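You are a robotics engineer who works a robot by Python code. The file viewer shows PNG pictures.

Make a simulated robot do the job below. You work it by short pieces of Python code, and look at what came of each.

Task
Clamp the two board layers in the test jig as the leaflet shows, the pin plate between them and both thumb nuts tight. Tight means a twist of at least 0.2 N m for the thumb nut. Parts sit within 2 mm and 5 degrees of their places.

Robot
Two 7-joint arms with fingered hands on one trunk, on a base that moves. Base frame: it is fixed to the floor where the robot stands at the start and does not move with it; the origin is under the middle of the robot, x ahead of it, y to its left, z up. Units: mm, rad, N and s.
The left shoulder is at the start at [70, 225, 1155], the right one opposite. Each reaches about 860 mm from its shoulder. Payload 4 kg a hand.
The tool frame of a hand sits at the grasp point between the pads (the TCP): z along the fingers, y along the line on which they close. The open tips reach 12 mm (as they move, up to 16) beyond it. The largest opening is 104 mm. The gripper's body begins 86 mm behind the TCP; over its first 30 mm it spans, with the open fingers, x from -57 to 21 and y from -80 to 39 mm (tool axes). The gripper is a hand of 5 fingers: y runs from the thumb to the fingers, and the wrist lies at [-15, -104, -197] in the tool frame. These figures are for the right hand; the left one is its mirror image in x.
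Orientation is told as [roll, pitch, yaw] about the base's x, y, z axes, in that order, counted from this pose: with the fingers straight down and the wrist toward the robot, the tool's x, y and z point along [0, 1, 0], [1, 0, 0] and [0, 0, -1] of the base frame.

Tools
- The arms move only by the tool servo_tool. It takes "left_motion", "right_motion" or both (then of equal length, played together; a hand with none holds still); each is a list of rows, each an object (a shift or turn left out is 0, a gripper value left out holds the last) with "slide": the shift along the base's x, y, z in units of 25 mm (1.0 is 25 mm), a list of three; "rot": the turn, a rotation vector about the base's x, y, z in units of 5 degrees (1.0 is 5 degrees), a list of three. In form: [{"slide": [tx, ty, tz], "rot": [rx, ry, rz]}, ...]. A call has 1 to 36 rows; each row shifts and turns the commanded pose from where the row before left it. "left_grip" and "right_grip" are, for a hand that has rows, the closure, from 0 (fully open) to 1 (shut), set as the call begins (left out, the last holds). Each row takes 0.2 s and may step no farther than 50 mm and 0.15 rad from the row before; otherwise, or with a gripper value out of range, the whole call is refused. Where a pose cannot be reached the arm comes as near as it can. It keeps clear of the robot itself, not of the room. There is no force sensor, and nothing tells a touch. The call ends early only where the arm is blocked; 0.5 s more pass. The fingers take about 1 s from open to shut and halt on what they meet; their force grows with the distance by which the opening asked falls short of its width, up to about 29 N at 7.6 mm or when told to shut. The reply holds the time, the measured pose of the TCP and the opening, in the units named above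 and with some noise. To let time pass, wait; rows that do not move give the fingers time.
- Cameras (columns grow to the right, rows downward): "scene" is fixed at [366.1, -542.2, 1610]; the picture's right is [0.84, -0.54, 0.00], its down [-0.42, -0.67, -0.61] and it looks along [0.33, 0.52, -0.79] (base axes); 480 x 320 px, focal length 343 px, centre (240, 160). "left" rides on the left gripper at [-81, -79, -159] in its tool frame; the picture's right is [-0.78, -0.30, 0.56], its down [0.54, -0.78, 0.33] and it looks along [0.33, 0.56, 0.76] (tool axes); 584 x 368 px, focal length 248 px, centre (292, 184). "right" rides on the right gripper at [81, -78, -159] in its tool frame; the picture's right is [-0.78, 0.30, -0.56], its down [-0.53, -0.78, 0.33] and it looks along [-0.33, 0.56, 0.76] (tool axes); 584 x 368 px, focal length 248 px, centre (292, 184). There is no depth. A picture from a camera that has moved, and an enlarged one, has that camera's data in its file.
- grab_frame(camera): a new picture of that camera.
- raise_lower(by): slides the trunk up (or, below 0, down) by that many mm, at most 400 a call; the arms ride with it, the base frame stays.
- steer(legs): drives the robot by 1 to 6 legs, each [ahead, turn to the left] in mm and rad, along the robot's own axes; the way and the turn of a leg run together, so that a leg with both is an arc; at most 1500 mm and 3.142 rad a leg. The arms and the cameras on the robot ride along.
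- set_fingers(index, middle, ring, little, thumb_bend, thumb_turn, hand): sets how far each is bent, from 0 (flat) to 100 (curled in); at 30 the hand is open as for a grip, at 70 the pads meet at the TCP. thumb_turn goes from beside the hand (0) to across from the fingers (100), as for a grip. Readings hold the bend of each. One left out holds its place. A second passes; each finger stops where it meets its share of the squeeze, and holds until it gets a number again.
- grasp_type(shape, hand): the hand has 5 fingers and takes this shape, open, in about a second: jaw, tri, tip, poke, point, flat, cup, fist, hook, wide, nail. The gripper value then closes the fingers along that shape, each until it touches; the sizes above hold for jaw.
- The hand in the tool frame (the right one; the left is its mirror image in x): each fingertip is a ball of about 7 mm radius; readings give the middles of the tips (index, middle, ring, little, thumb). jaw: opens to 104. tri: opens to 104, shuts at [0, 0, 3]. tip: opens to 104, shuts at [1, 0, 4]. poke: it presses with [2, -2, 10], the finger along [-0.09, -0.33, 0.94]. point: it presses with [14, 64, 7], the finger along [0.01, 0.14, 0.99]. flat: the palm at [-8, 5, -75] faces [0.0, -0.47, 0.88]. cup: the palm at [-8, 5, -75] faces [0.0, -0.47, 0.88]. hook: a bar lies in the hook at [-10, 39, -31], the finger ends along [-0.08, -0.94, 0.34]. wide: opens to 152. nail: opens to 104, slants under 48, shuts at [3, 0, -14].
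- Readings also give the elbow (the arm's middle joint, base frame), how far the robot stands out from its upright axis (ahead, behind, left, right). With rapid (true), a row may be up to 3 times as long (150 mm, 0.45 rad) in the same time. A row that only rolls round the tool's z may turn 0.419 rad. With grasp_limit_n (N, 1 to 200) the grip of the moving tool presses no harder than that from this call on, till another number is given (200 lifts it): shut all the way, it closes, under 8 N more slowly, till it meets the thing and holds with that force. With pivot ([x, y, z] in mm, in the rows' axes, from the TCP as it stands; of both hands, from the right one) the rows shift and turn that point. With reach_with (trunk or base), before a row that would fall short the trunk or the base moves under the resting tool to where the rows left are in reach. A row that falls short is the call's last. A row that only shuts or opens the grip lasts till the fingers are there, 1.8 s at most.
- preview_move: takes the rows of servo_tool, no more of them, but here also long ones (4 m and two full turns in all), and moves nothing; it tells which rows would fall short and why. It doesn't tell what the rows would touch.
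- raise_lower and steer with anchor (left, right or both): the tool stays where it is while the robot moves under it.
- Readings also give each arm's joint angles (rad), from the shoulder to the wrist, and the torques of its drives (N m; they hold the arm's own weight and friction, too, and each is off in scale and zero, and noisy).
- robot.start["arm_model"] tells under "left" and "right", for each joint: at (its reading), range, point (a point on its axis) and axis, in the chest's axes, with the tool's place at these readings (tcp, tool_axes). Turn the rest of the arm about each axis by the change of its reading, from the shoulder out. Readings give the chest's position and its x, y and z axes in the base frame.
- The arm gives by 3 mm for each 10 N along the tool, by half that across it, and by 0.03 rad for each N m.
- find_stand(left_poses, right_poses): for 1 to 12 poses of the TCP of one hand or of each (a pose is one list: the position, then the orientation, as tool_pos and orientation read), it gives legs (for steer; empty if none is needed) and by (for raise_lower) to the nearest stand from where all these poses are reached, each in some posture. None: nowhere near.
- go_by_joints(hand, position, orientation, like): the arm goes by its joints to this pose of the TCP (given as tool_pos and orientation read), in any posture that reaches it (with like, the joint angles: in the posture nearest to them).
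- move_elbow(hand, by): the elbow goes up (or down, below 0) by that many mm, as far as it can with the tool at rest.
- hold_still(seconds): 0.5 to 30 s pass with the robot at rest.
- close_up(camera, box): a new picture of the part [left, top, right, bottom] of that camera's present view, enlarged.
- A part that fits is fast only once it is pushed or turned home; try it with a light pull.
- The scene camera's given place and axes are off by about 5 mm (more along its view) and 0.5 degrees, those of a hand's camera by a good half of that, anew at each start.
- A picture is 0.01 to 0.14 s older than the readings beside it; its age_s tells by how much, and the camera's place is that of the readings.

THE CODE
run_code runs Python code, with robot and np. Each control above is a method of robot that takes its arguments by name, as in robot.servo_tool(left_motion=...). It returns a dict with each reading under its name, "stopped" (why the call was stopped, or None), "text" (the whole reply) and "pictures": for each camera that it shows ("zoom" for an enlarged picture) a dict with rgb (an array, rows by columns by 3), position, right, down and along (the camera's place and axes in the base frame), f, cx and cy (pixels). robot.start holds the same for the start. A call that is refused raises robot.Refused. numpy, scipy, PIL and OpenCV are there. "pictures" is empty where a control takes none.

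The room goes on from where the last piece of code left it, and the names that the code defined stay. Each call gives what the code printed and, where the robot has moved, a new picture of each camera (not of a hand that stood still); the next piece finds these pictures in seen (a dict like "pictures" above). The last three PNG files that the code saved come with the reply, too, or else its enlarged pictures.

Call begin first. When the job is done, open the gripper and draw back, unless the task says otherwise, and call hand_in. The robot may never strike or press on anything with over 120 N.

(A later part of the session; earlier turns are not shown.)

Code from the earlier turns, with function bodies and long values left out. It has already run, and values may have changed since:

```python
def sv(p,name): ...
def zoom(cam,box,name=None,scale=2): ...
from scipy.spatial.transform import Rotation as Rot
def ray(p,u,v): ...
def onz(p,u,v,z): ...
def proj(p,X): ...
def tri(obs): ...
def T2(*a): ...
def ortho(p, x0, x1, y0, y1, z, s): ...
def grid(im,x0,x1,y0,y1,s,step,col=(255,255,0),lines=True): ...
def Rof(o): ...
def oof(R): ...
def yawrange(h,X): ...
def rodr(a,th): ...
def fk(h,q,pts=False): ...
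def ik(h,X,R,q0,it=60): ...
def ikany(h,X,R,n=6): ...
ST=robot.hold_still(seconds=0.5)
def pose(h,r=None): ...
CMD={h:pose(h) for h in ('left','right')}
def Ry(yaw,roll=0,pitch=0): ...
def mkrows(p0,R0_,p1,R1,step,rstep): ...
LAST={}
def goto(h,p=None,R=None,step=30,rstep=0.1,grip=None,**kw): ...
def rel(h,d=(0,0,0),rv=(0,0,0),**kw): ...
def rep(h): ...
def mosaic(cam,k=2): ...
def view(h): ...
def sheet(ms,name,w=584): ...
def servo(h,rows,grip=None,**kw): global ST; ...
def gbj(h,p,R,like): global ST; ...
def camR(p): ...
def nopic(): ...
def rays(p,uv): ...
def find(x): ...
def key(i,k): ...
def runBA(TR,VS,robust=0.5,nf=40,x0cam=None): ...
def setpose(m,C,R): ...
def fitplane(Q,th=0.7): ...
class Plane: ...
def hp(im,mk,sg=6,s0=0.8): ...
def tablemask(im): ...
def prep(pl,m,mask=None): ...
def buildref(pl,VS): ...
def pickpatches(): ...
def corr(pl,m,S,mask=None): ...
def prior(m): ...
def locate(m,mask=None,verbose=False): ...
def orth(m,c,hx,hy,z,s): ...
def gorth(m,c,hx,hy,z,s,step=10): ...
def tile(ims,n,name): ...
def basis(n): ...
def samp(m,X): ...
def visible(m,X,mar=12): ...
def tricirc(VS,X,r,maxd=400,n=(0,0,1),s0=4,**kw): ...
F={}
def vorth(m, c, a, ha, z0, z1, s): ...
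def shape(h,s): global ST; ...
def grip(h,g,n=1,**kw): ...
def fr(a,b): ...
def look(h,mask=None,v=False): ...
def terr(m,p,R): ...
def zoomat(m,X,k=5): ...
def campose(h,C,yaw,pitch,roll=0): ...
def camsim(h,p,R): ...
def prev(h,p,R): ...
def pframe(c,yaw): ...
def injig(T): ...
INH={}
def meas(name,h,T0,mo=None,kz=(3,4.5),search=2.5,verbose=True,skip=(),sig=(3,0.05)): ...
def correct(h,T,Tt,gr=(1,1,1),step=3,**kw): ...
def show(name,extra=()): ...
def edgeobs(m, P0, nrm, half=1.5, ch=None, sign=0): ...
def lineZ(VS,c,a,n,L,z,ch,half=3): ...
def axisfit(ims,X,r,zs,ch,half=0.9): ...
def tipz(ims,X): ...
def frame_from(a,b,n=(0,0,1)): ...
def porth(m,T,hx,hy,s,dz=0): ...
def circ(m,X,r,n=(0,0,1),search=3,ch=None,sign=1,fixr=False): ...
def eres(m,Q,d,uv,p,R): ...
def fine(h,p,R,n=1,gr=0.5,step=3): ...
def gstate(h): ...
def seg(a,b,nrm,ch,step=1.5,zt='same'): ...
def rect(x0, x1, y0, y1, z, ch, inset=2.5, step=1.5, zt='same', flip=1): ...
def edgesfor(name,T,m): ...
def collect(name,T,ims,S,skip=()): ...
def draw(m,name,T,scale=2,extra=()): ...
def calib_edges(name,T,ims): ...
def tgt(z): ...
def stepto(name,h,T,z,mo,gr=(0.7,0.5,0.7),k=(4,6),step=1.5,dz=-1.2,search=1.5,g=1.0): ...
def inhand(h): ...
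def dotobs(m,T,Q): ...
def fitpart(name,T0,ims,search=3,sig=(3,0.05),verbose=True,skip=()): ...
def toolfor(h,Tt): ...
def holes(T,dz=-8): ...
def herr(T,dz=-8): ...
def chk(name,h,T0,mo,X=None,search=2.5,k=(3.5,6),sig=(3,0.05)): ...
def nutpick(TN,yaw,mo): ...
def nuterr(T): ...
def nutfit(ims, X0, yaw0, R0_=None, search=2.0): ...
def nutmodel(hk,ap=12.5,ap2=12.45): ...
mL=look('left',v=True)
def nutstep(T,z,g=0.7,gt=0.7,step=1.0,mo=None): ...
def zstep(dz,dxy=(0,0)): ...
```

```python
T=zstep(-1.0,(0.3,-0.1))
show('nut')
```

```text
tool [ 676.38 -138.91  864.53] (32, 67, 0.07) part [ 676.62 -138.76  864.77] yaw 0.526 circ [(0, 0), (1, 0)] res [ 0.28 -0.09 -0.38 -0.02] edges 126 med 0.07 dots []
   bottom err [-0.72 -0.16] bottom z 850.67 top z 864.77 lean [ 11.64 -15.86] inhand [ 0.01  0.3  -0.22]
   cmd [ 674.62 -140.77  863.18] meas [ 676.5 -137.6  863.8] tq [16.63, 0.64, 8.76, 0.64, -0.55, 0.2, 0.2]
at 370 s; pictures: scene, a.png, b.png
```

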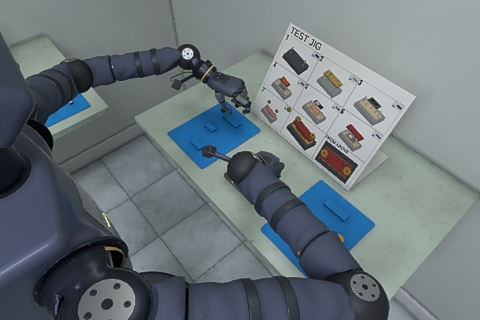

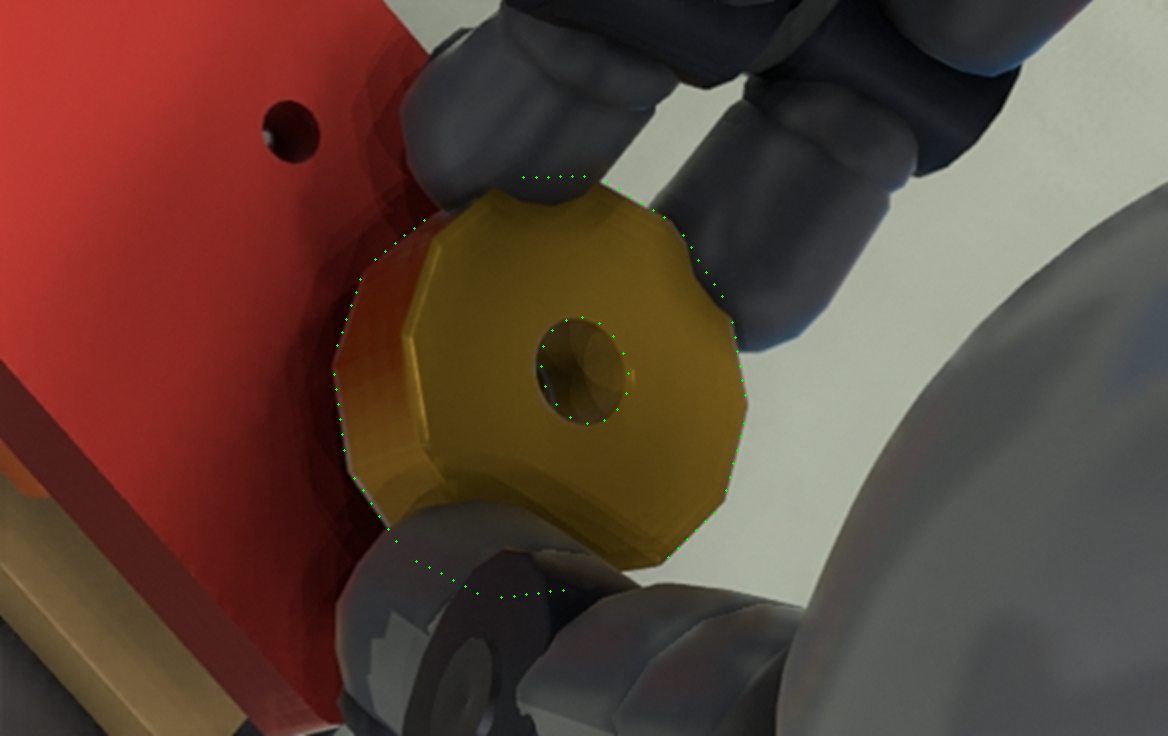

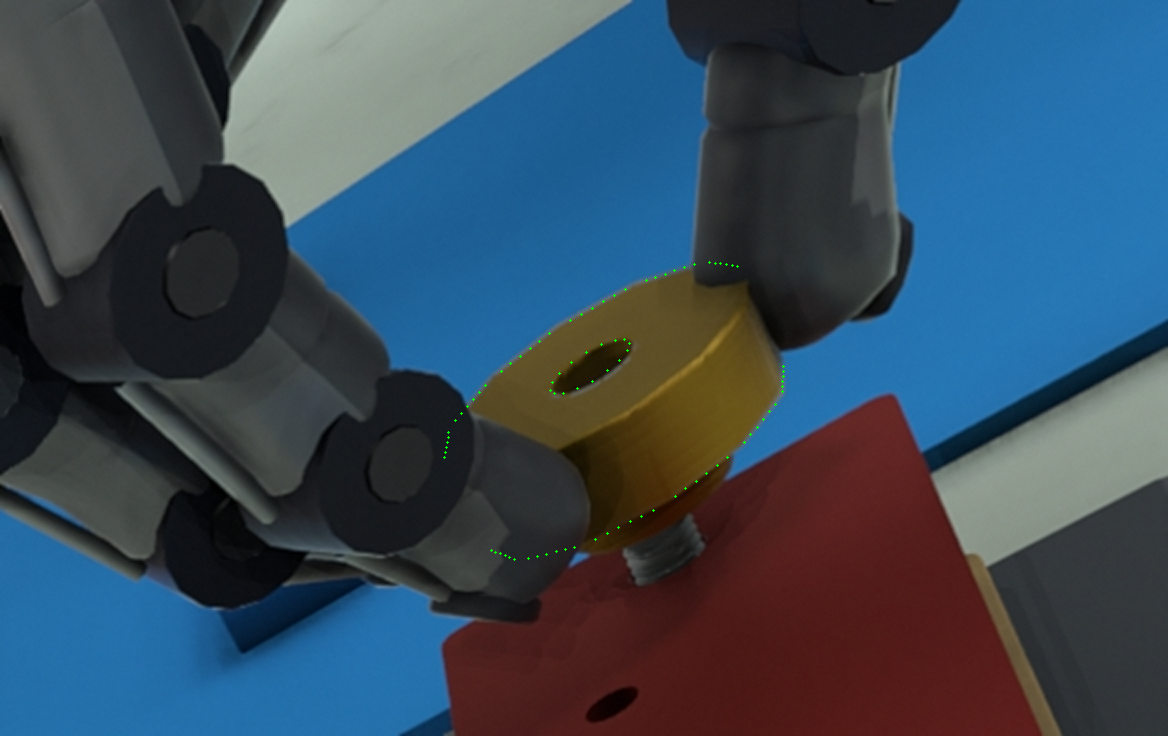

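```python
T=zstep(-1.0,(0.2,0.1))
T=zstep(-1.0)
show('nut')
```

```text
tool [ 676.68 -138.83  863.05] (33, 67, 0.07) part [ 676.94 -138.77  863.18] yaw 0.544 circ [(0, 0), (1, 0)] res [ 0.27 -0.01 -0.3  -0.07] edges 127 med 0.06 dots []
   bottom err [-0.36 -0.12] bottom z 849.08 top z 863.18 lean [  8.82 -18.64] inhand [-0.07  0.26 -0.12]
   cmd [ 674.82 -140.67  862.18] meas [ 676.4 -139.   863.5] tq [16.73, -0.3, 8.73, 0.31, -0.59, 0.2, 0.17]
tool [ 676.94 -138.36  862.2 ] (31, 67, 0.06) part [ 677.26 -138.5   862.18] yaw 0.559 circ [(0, 0), (1, 0)] res [ 0.24  0.01 -0.33 -0.04] edges 127 med 0.04 dots []
   bottom err [-0.12  0.22] bottom z 848.08 top z 862.18 lean [ 14.42 -24.2 ] inhand [-0.27  0.21  0.03]
   cmd [ 674.82 -140.67  861.18] meas [ 677.4 -138.7  861.9] tq [16.72, 0.33, 9.26, 0.68, -0.61, 0.27, 0.13]
at 371 s; pictures: scene, a.png, b.png
```

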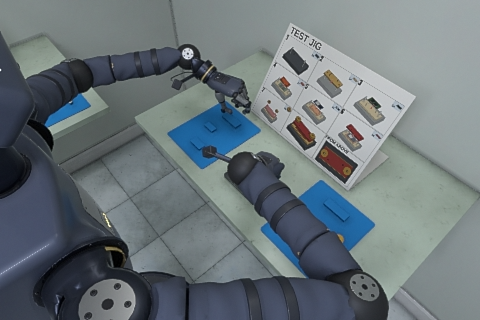

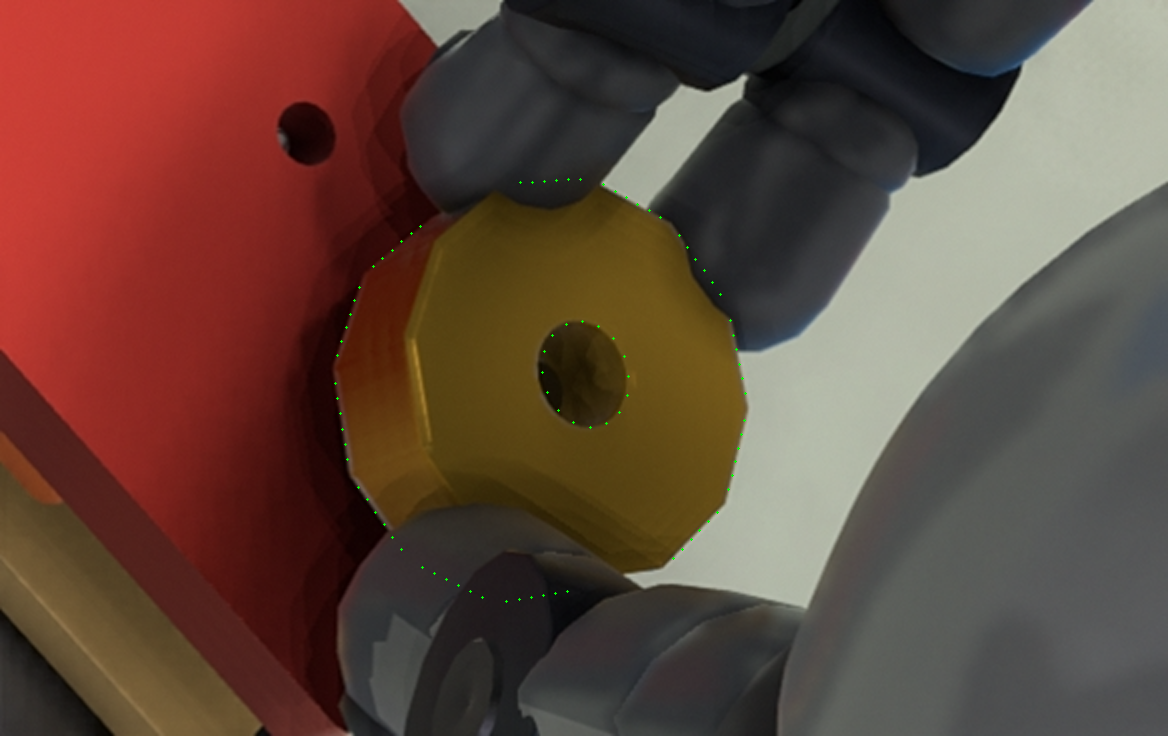

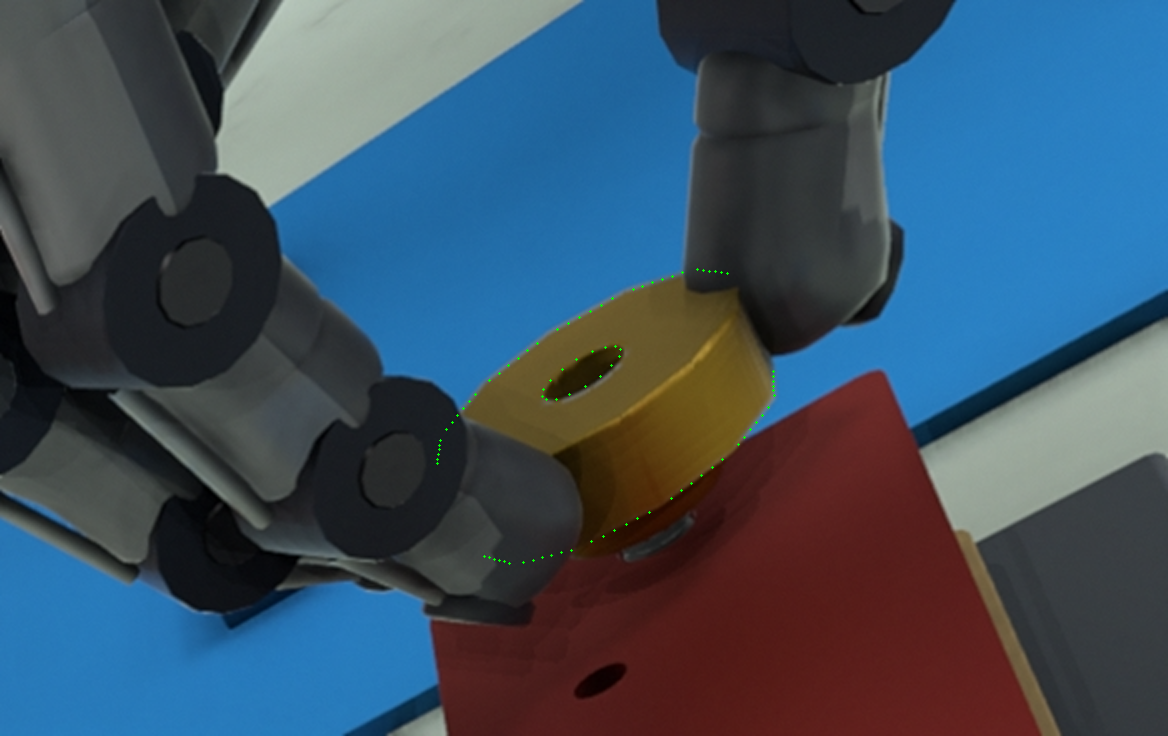

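```python
T=zstep(-1.0)
T=zstep(-1.0)
show('nut')
```

```text
tool [ 677.32 -138.05  862.13] (32, 67, 0.07) part [ 677.19 -138.46  862.31] yaw 0.559 circ [(0, 0), (1, 0)] res [ 0.26 -0.01 -0.38 -0.02] edges 131 med 0.05 dots []
   bottom err [-0.23  0.28] bottom z 848.21 top z 862.31 lean [ 16.96 -25.29] inhand [-0.29 -0.31 -0.19]
   cmd [ 674.82 -140.67  860.18] meas [ 677.8 -138.4  861.8] tq [16.47, -0.6, 8.85, 0.21, -0.53, 0.27, 0.14]
tool [ 677.36 -138.14  861.81] (32, 67, 0.06) part [ 677.36 -138.52  862.07] yaw 0.566 circ [(0, 0), (1, 0)] res [ 0.26 -0.01 -0.24 -0.09] edges 129 med 0.06 dots []
   bottom err [-0.04  0.22] bottom z 847.97 top z 862.07 lean [ 15.72 -25.62] inhand [-0.33 -0.18 -0.26]
   cmd [ 674.82 -140.67  859.18] meas [ 677.8 -138.5  861.5] tq [15.87, -0.05, 8.06, 0.24, -0.48, 0.26, 0.19]
at 372 s; pictures: scene, a.png, b.png
```

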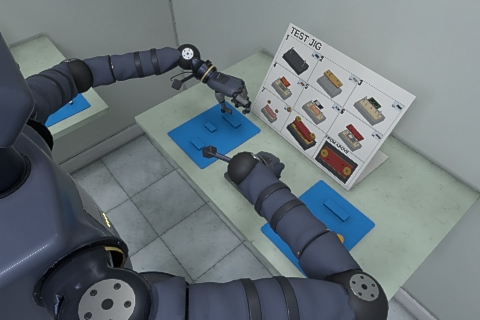

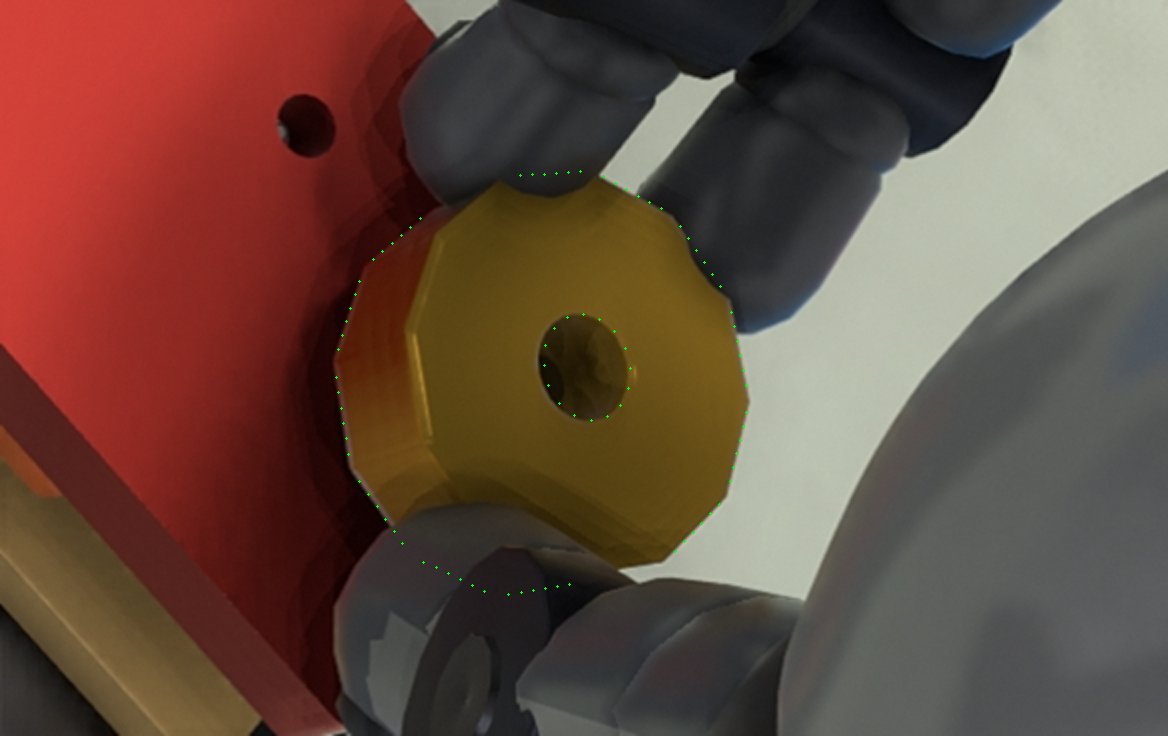

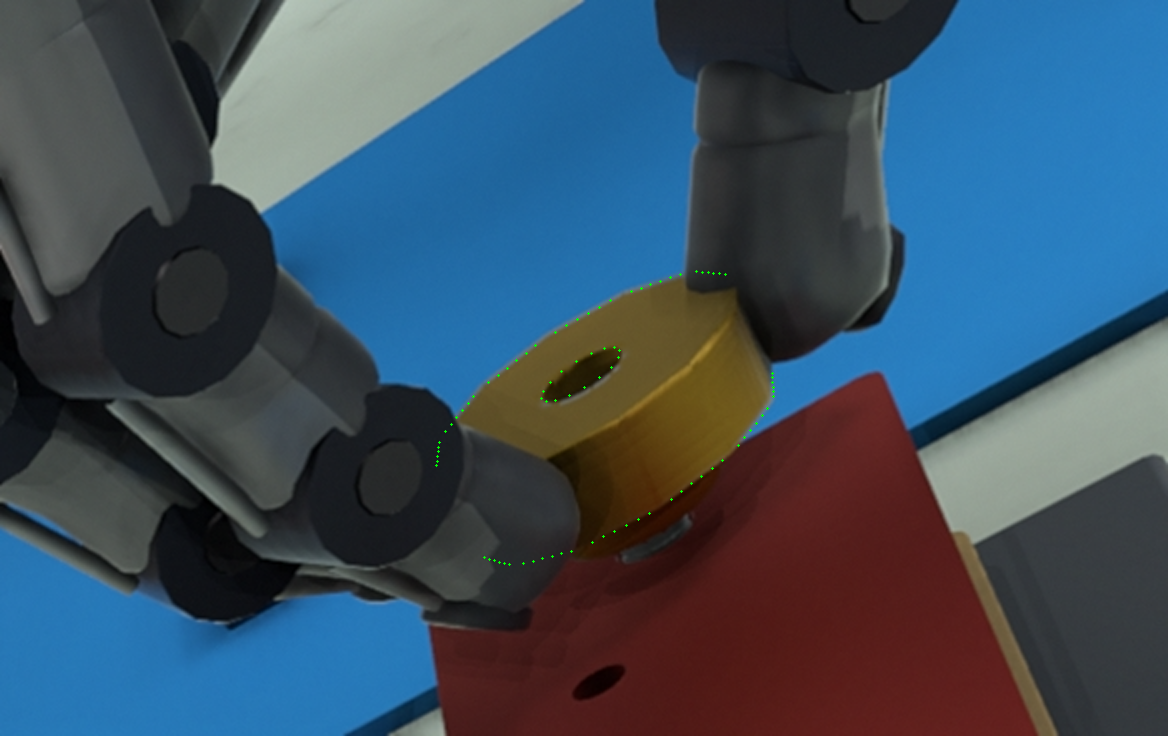

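```python
def hyaw(h='right'):
    R=CMD[h][1];return np.arctan2(R[1,1],R[0,1])
def turn(a,dz=0,seg=0.45,rstep=0.14,log=True,lim=None):
    n=int(np.ceil(abs(a)/seg-1e-9));out=[]
    for i in range(n):
        ok=rel('right',[0,0,dz/n],[0,0,a/n],rstep=rstep,step=3)
        pm,Rm=pose('right');lag=Rot.from_matrix(Rm@CMD['right'][1].T).as_rotvec()[2]
        tq=ST['right_joint torques']
        if log: print('  yaw %.2f lag %.3f tq7 %.2f tq56 %s pos %s w %.1f'%(hyaw(),lag,tq[6],tq[4:6],pm,ST['right_width']))
        out.append(tq[6])
        if not ok: print('not ok');break
        if lim is not None and abs(tq[6])>lim: break
    return out
print(hyaw())
turn(-0.8,-0.1,seg=0.27)
T=chk('nut','right',inhand('right'),mL,search=0.9,k=(6,6),sig=(2,0.04));nuterr(T);show('nut')
```

```text
0.5000456355877652
  yaw 0.23 lag -0.003 tq7 0.18 tq56 [-0.36, 0.01] pos [ 677.4 -137.3  860.7] w 16.9
  yaw -0.03 lag -0.006 tq7 0.13 tq56 [-0.24, -0.25] pos [ 677.3 -137.7  860.6] w 17.0
  yaw -0.30 lag -0.002 tq7 0.19 tq56 [-0.2, -0.18] pos [ 677.  -138.5  862. ] w 17.3
tool [ 677.06 -138.52  861.16] (56, 29, 0.16) part [ 677.2  -138.64  861.88] yaw -0.224 circ [(0, 0)] res [0.23 0.02] edges 124 med 0.06 dots []
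   bottom err [0.14 0.17] bottom z 847.78 top z 861.88 lean [ -7.93 -30.47] inhand [-0.07  0.19 -0.72]
at 374 s; pictures: scene, right, a.png, b.png
```

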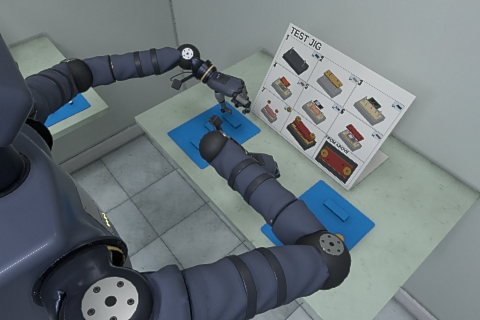

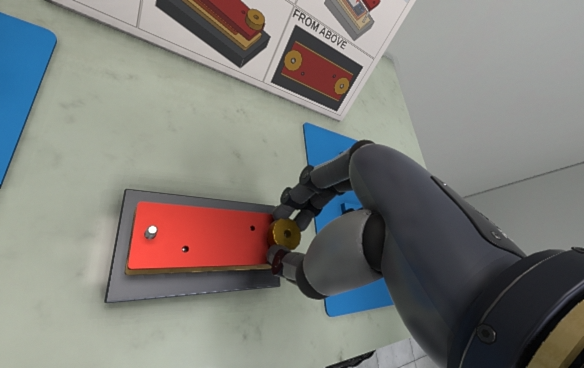

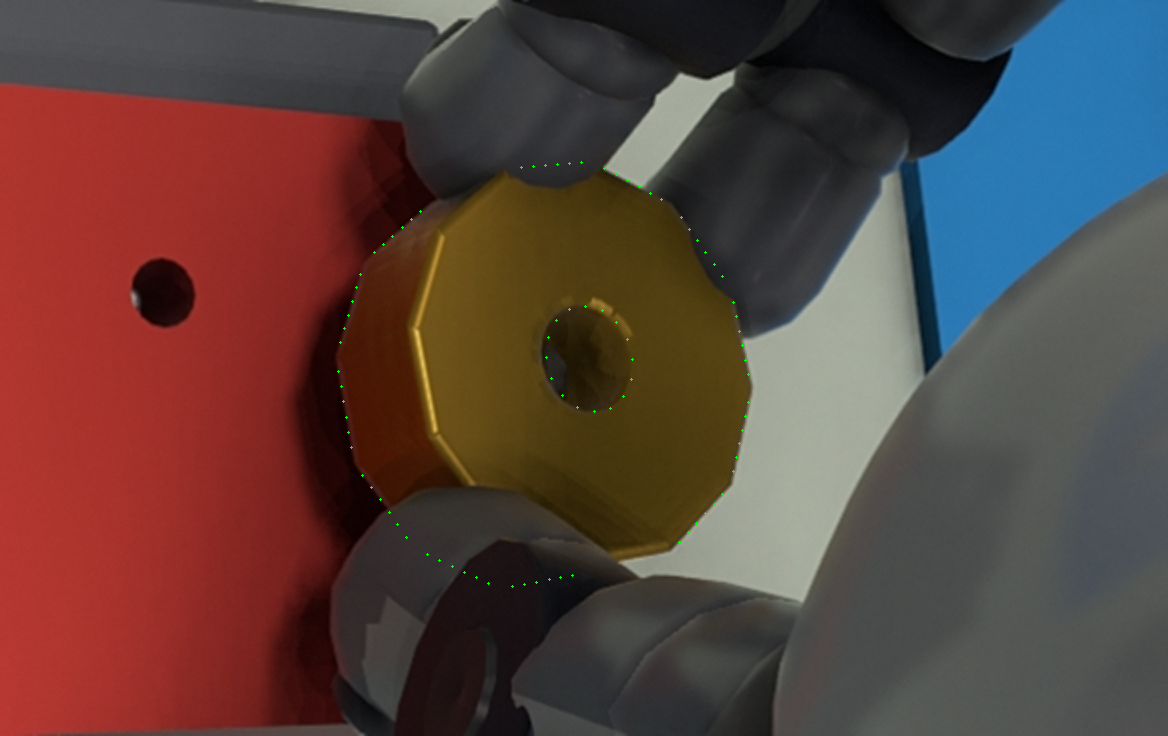

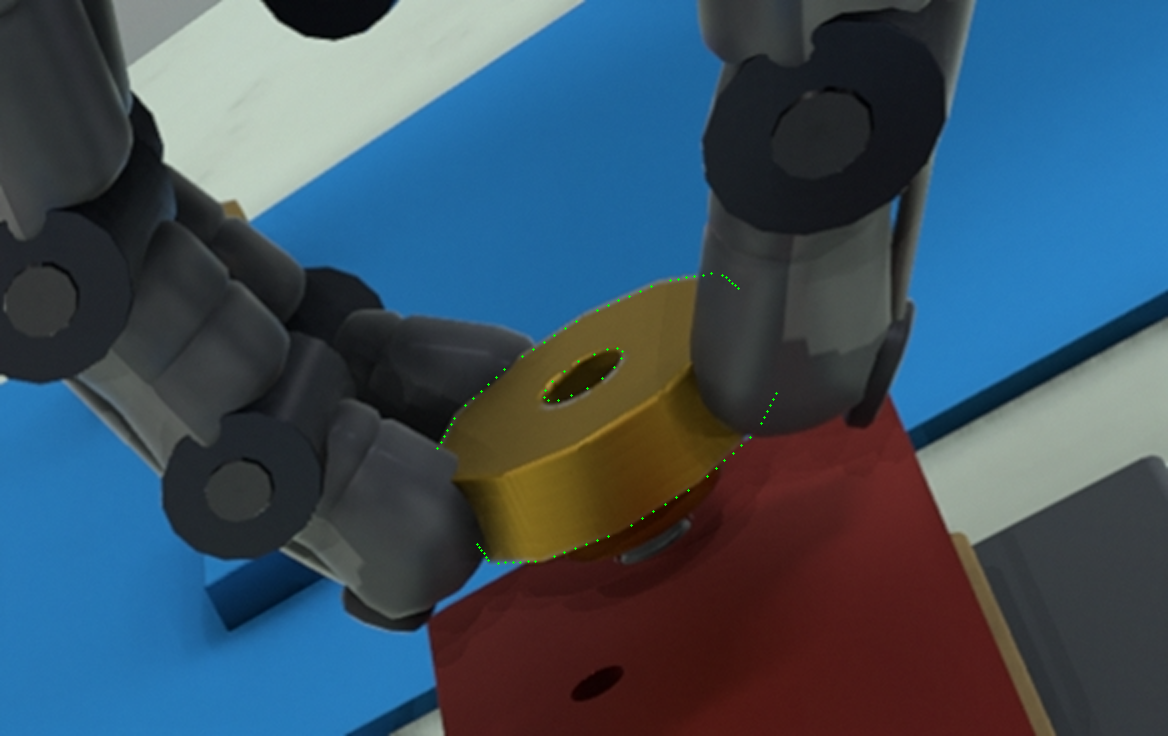

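```python
turn(-0.75,-0.1,seg=0.25)
T=chk('nut','right',inhand('right'),mL,search=0.9,k=(6,6),sig=(2,0.04));nuterr(T)
T=zstep(1.5);T=zstep(1.5);T=zstep(1.0)
show('nut')
```

```text
yaw -0.55 lag -0.004 tq7 0.14 tq56 [-0.12, -0.24] pos [ 676.7 -138.5  862. ] w 17.6
  yaw -0.80 lag -0.003 tq7 0.11 tq56 [-0.21, -0.31] pos [ 676.7 -138.5  862. ] w 17.6
  yaw -1.05 lag -0.007 tq7 0.09 tq56 [-0.15, -0.33] pos [ 676.9 -138.3  862. ] w 17.3
tool [ 677.07 -138.12  861.39] (54, 9, 0.14) part [ 676.97 -138.68  861.8 ] yaw -0.957 circ [] res [] edges 117 med 0.09 dots []
   bottom err [-0.01 -0.1 ] bottom z 847.71 top z 861.80 lean [-14.34 -14.4 ] inhand [-0.37  0.45 -0.41]
tool [ 677.38 -138.12  861.74] (53, 9, 0.19) part [ 677.02 -138.74  861.79] yaw -0.953 circ [] res [] edges 121 med 0.08 dots []
   bottom err [-0.13 -0.2 ] bottom z 847.69 top z 861.79 lean [ -1.52 -11.36] inhand [-0.62  0.36 -0.05]
   cmd [ 674.82 -140.67  860.48] meas [ 677.1 -138.2  862.3] tq [19.69, -0.97, 8.58, -0.2, -0.22, -0.5, 0.13]
tool [ 677.39 -138.03  862.38] (54, 9, 0.17) part [ 676.86 -138.57  862.03] yaw -0.955 circ [] res [] edges 118 med 0.10 dots []
   bottom err [0.01 0.06] bottom z 847.94 top z 862.03 lean [-23.01 -17.94] inhand [-0.72  0.2   0.35]
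   cmd [ 674.82 -140.67  861.98] meas [ 678.1 -138.4  861.7] tq [22.16, -0.33, 9.81, -0.58, -0.51, -0.62, 0.26]
tool [ 677.24 -137.88  863.02] (54, 9, 0.15) part [ 676.75 -138.16  862.44] yaw -0.939 circ [] res [] edges 121 med 0.11 dots []
   bottom err [0.43 0.29] bottom z 848.36 top z 862.44 lean [-61.13  -4.9 ] inhand [-0.57 -0.01  0.58]
   cmd [ 674.82 -140.67  862.98] meas [ 677.8 -138.6  862.1] tq [22.35, -0.86, 10.38, -1.15, -0.68, -0.67, 0.24]
at 379 s; pictures: scene, right, a.png, b.png
```

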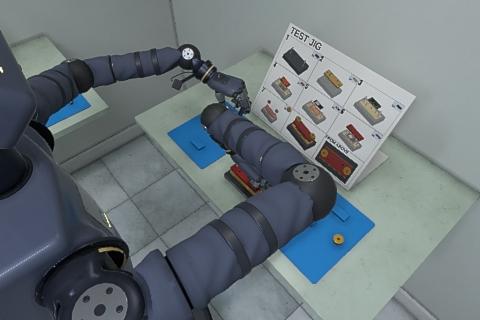

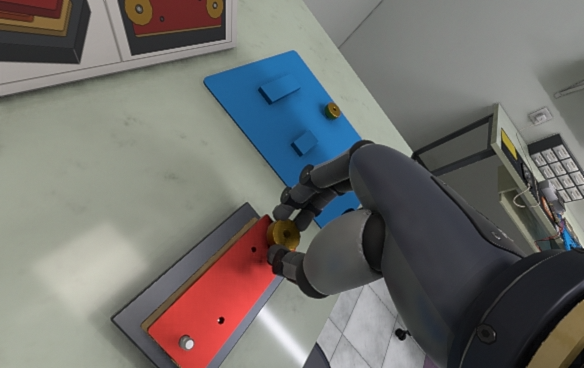

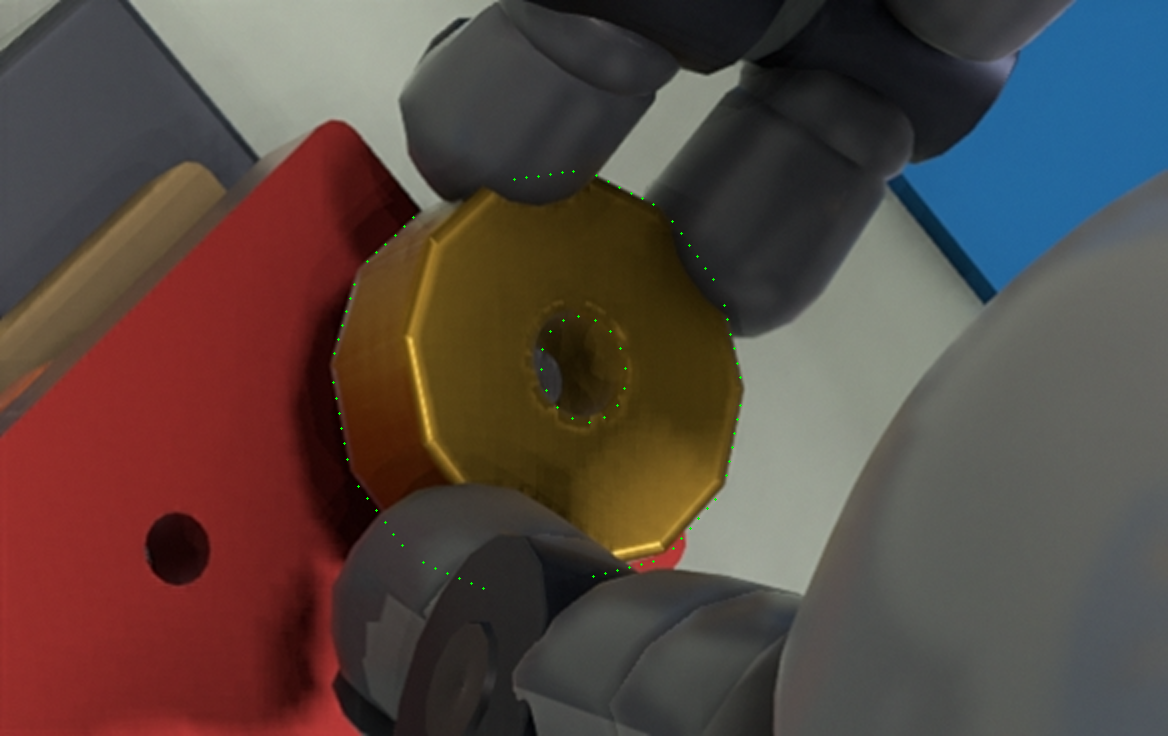

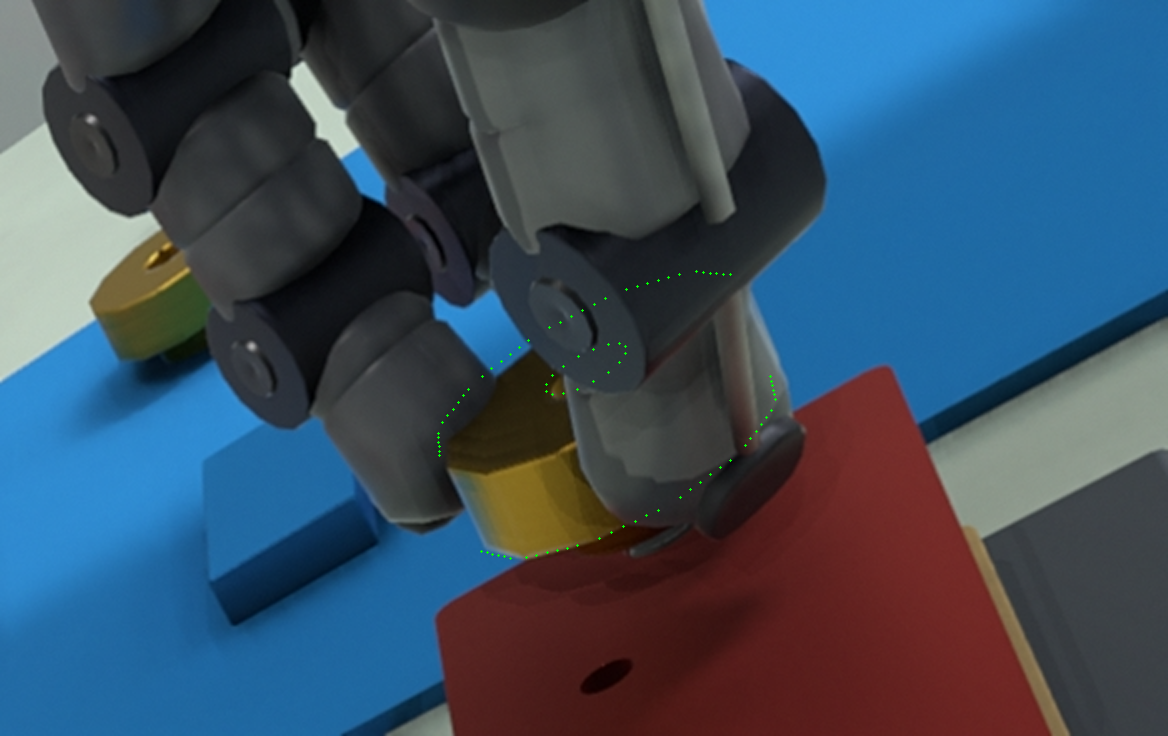

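```python
rel('right',[0,0,-2.8],step=1.5)
grip('right',0.66);gstate('right')
# stand the hand upright and swing back, fingers open
y0=hyaw();goto('right',None,Ry(y0),rstep=0.03)
rel('right',rv=[0,0,3*np.pi/6],rstep=0.2 if False else 0.14)
m=look('right');print(m['T'][0],m['loc'],CMD['right'][0],hyaw())
Tn=nutfit([zoomat(m,np.r_[F['pR'][:2],861.8],6),zoomat(mL,np.r_[F['pR'][:2],861.8],6)],np.r_[F['pR'][:2],861.8],0.55,search=1.0)
print(Tn[0],Rot.from_matrix(Tn[1]).as_euler('xyz'),LAST['q'])
T=chk('nut','right',Tn,mL,search=0.9,k=(6,6),sig=(2,0.02));nuterr(T);show('nut')
```

```text
w 34.6 idx [ 8.4 24.5  3.3] mid [-7.9 24.9  4.4] th [  0.  -26.1   2.9] [56.0, 57.0, 97.0, 97.0, 57.0, 100.0] tq [19.39, -0.73, 7.74, -0.91, -0.31, -0.46, 0.17]
[ 676.31 -138.79  861.72] (31, 67, 0.06) [ 674.82 -140.67  860.18] 0.5208419623826657
nut circ [(0, 0), (1, 0)] res [ 0.17  0.07 -0.19 -0.19] edges 142 med 0.04 dots []
[ 677.24 -138.53  861.77] [ 0.03 -0.01  0.62] circ [(0, 0), (1, 0)] res [ 0.17  0.07 -0.19 -0.19] edges 142 med 0.04 dots []
tool [ 676.34 -138.8   861.66] (33, 67, 0.07) part [ 677.24 -138.52  861.77] yaw 0.618 circ [(0, 0), (1, 0)] res [ 0.17  0.06 -0.2  -0.18] edges 142 med 0.04 dots []
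   bottom err [-0.04  0.24] bottom z 847.67 top z 861.77 lean [  7.36 -27.4 ] inhand [-0.21  0.92 -0.1 ]
at 385 s; pictures: scene, right, a.png, b.png
```

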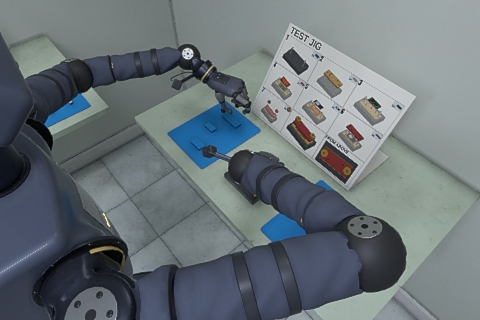

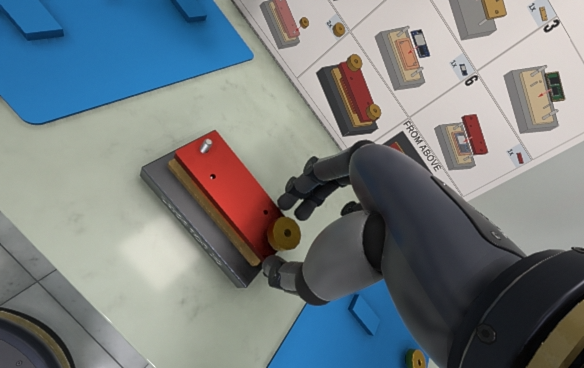

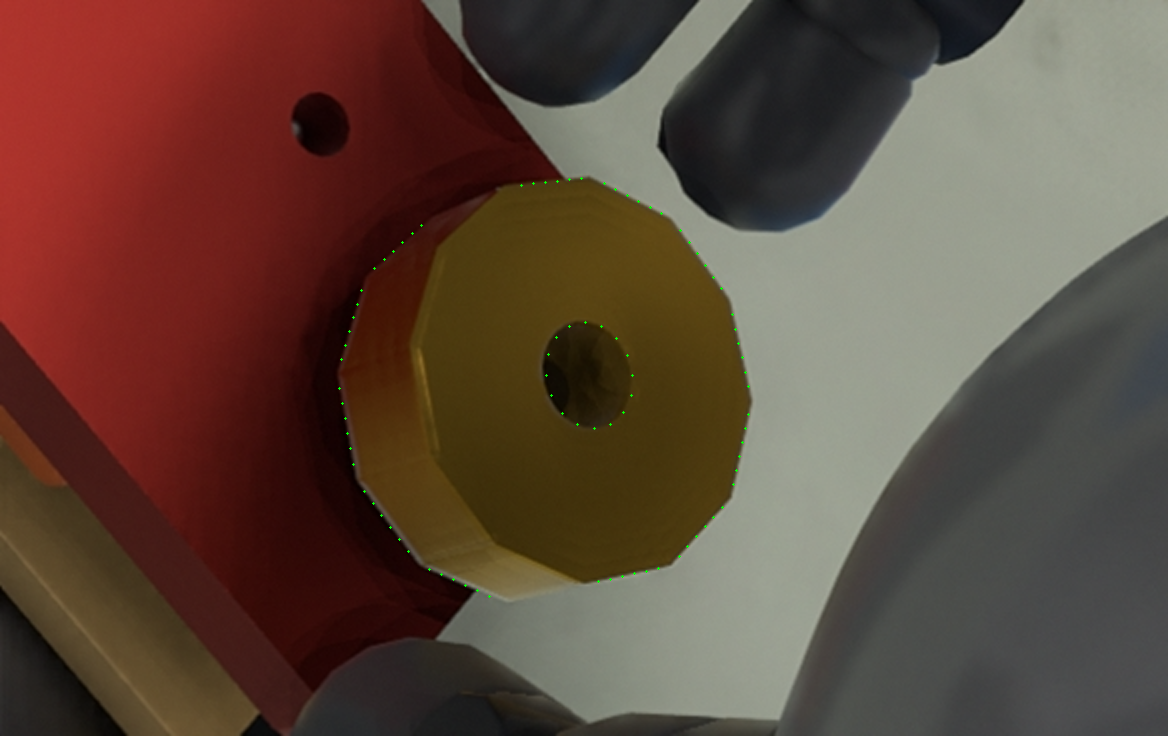

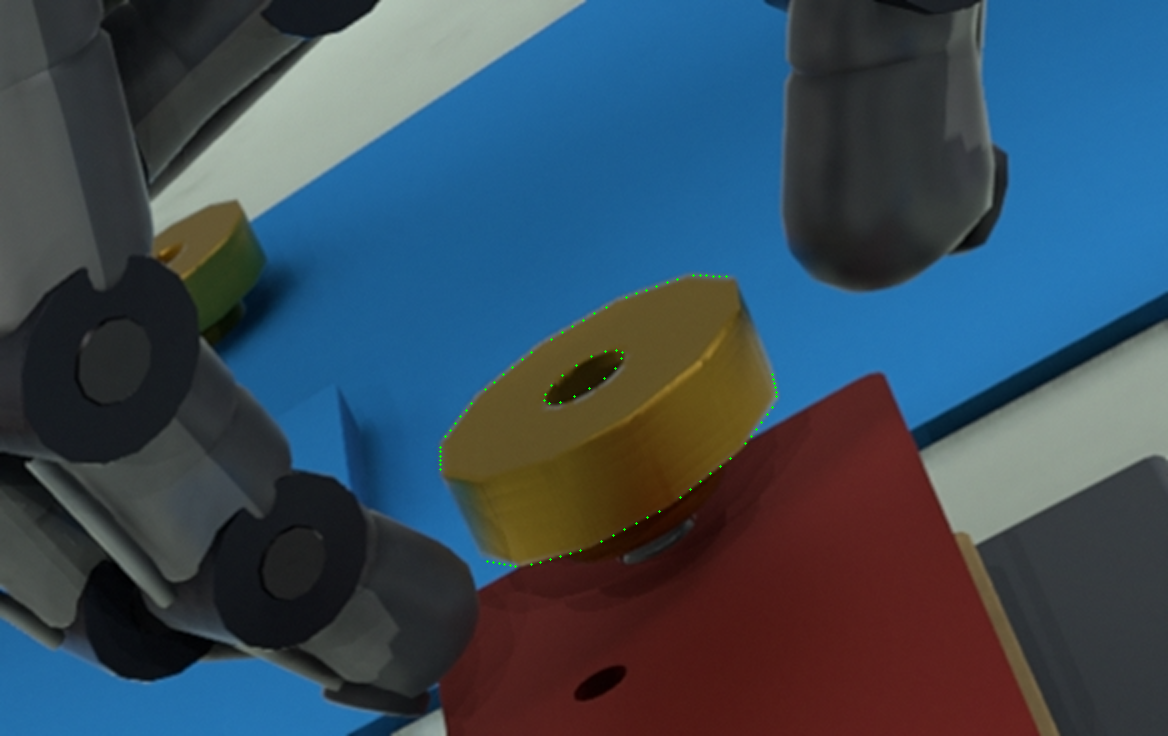

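```python
print(ST["right joints allow a turn about the tool's z of"],ST['right_elbow'],ST['right_joint angles'])
rel('right',[0.9,0.3,-0.3],step=2)
def spin(a,dz=0):
    # pure roll about the (vertical) tool axis
    n=int(np.ceil(abs(a)/0.25));return servo('right',[{'slide':[0,0,dz/n/25],'rot':[0,0,a/n/np.radians(5)]}]*n)
r=robot.preview_move(right_motion=[{'rot':[0,0,0.13/np.radians(5)]}]*20);print(r['text'][:600])
for i in range(2):
    spin(np.pi/3);m=look('right');print('yaw %.2f'%hyaw(),m['T'][0],m['loc'],pose('right')[0],ST["right joints allow a turn about the tool's z of"],ST['right_elbow'])
nopic()
```

```text
[1.92, -0.698] [594.9, -483.4, 1194.1] [1.733, 0.524, -2.082, 2.053, 0.763, -0.962, 1.511]
every row is in reach
right fingertips at the last pose, as now bent (base frame): [[652.0, -147.0, 857.0], [653.0, -129.0, 857.0], [685.0, -114.0, 916.0], [686.0, -102.0, 923.0], [703.0, -139.0, 858.0]]
yaw 1.57 [ 678.62 -139.7   862.2 ] (43, 22, 0.17) [ 676.8 -140.1  862. ] [0.175, -2.793] [583.5, -511.1, 1177.1]
yaw 2.62 [ 677.73 -139.09  861.51] (16, 0, 0.24) [ 675.3 -138.4  860.7] [1.222, -1.745] [604.9, -432.5, 1127.9]
at 389 s; pictures: scene, right, z.png
```

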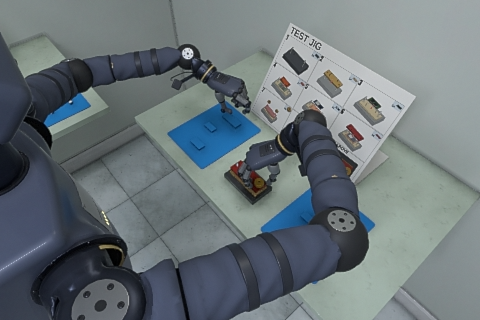

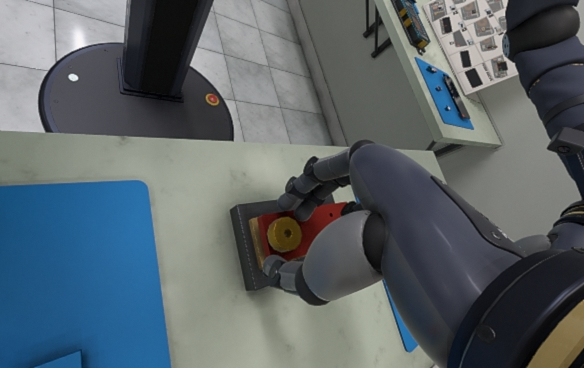

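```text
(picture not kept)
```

```python
T=chk('nut','right',T,None,search=1.5,k=(6,6),sig=(1,0.01));print(INH['right'][0])
grip('right',1.0,grasp_limit_n=10);gstate('right')
tq=turn(-2*np.pi/3,-0.35,seg=0.53)
T=chk('nut','right',inhand('right'),mL,search=0.9,k=(6,6),sig=(2,0.02));nuterr(T)
tq=turn(-np.pi/2,-0.25,seg=0.53)
grip('right',0.66);spin(np.pi/2)
T=chk('nut','right',(T[0],T[1]),mL,search=0.9,k=(6,6),sig=(2,0.02));nuterr(T);show('nut')
```

```text
tool [ 677.67 -139.14  861.52] (16, 0, 0.27) part [ 677.16 -138.53  861.96] yaw 0.616 circ [(0, 0)] res [ 0.09 -0.01] edges 72 med 0.03 dots []
[-0.28  0.75 -0.44]
w 17.8 idx [ 9.  14.7  4.9] mid [-8.1 16.2  4.3] th [  0.  -18.1   3. ] [63.0, 63.0, 96.0, 97.0, 62.0, 100.0] tq [21.56, 0.58, 8.59, -1.07, 0.33, -0.06, 0.13]
  yaw 2.09 lag -0.004 tq7 0.09 tq56 [0.38, 0.47] pos [ 677.7 -138.9  860.5] w 17.1
  yaw 1.57 lag -0.002 tq7 0.09 tq56 [-0.03, 0.69] pos [ 677.5 -138.5  860.7] w 16.7
  yaw 1.04 lag -0.007 tq7 0.19 tq56 [-0.43, 0.39] pos [ 677.4 -138.9  860.7] w 17.1
  yaw 0.52 lag -0.008 tq7 0.27 tq56 [-0.97, 0.04] pos [ 677.7 -138.8  860.7] w 17.8
tool [ 677.59 -138.71  861.51] (31, 66, 0.06) part [ 677.13 -138.4   861.7 ] yaw -1.426 circ [(0, 0)] res [0.15 0.  ] edges 131 med 0.06 dots []
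   bottom err [0.12 0.27] bottom z 847.60 top z 861.70 lean [-12.4  -20.06] inhand [ 0.5  -0.25 -0.2 ]
  yaw -0.00 lag -0.003 tq7 0.19 tq56 [-0.83, -0.27] pos [ 677.2 -139.   860.9] w 16.5
  yaw -0.53 lag 0.002 tq7 0.21 tq56 [-0.75, -0.26] pos [ 677.3 -139.   860.6] w 16.4
  yaw -1.05 lag -0.000 tq7 0.27 tq56 [-0.59, -0.21] pos [ 677.2 -138.7  860.4] w 15.6
tool [ 679.03 -139.84  861.47] (33, 67, 0.07) part [ 677.07 -138.46  861.35] yaw -1.398 circ [(0, 0)] res [0.1  0.09] edges 142 med 0.05 dots []
   bottom err [-0.09  0.28] bottom z 847.26 top z 861.35 lean [ -1.27 -25.2 ] inhand [ 2.18 -1.02  0.09]
at 403 s; pictures: scene, right, a.png, b.png
```

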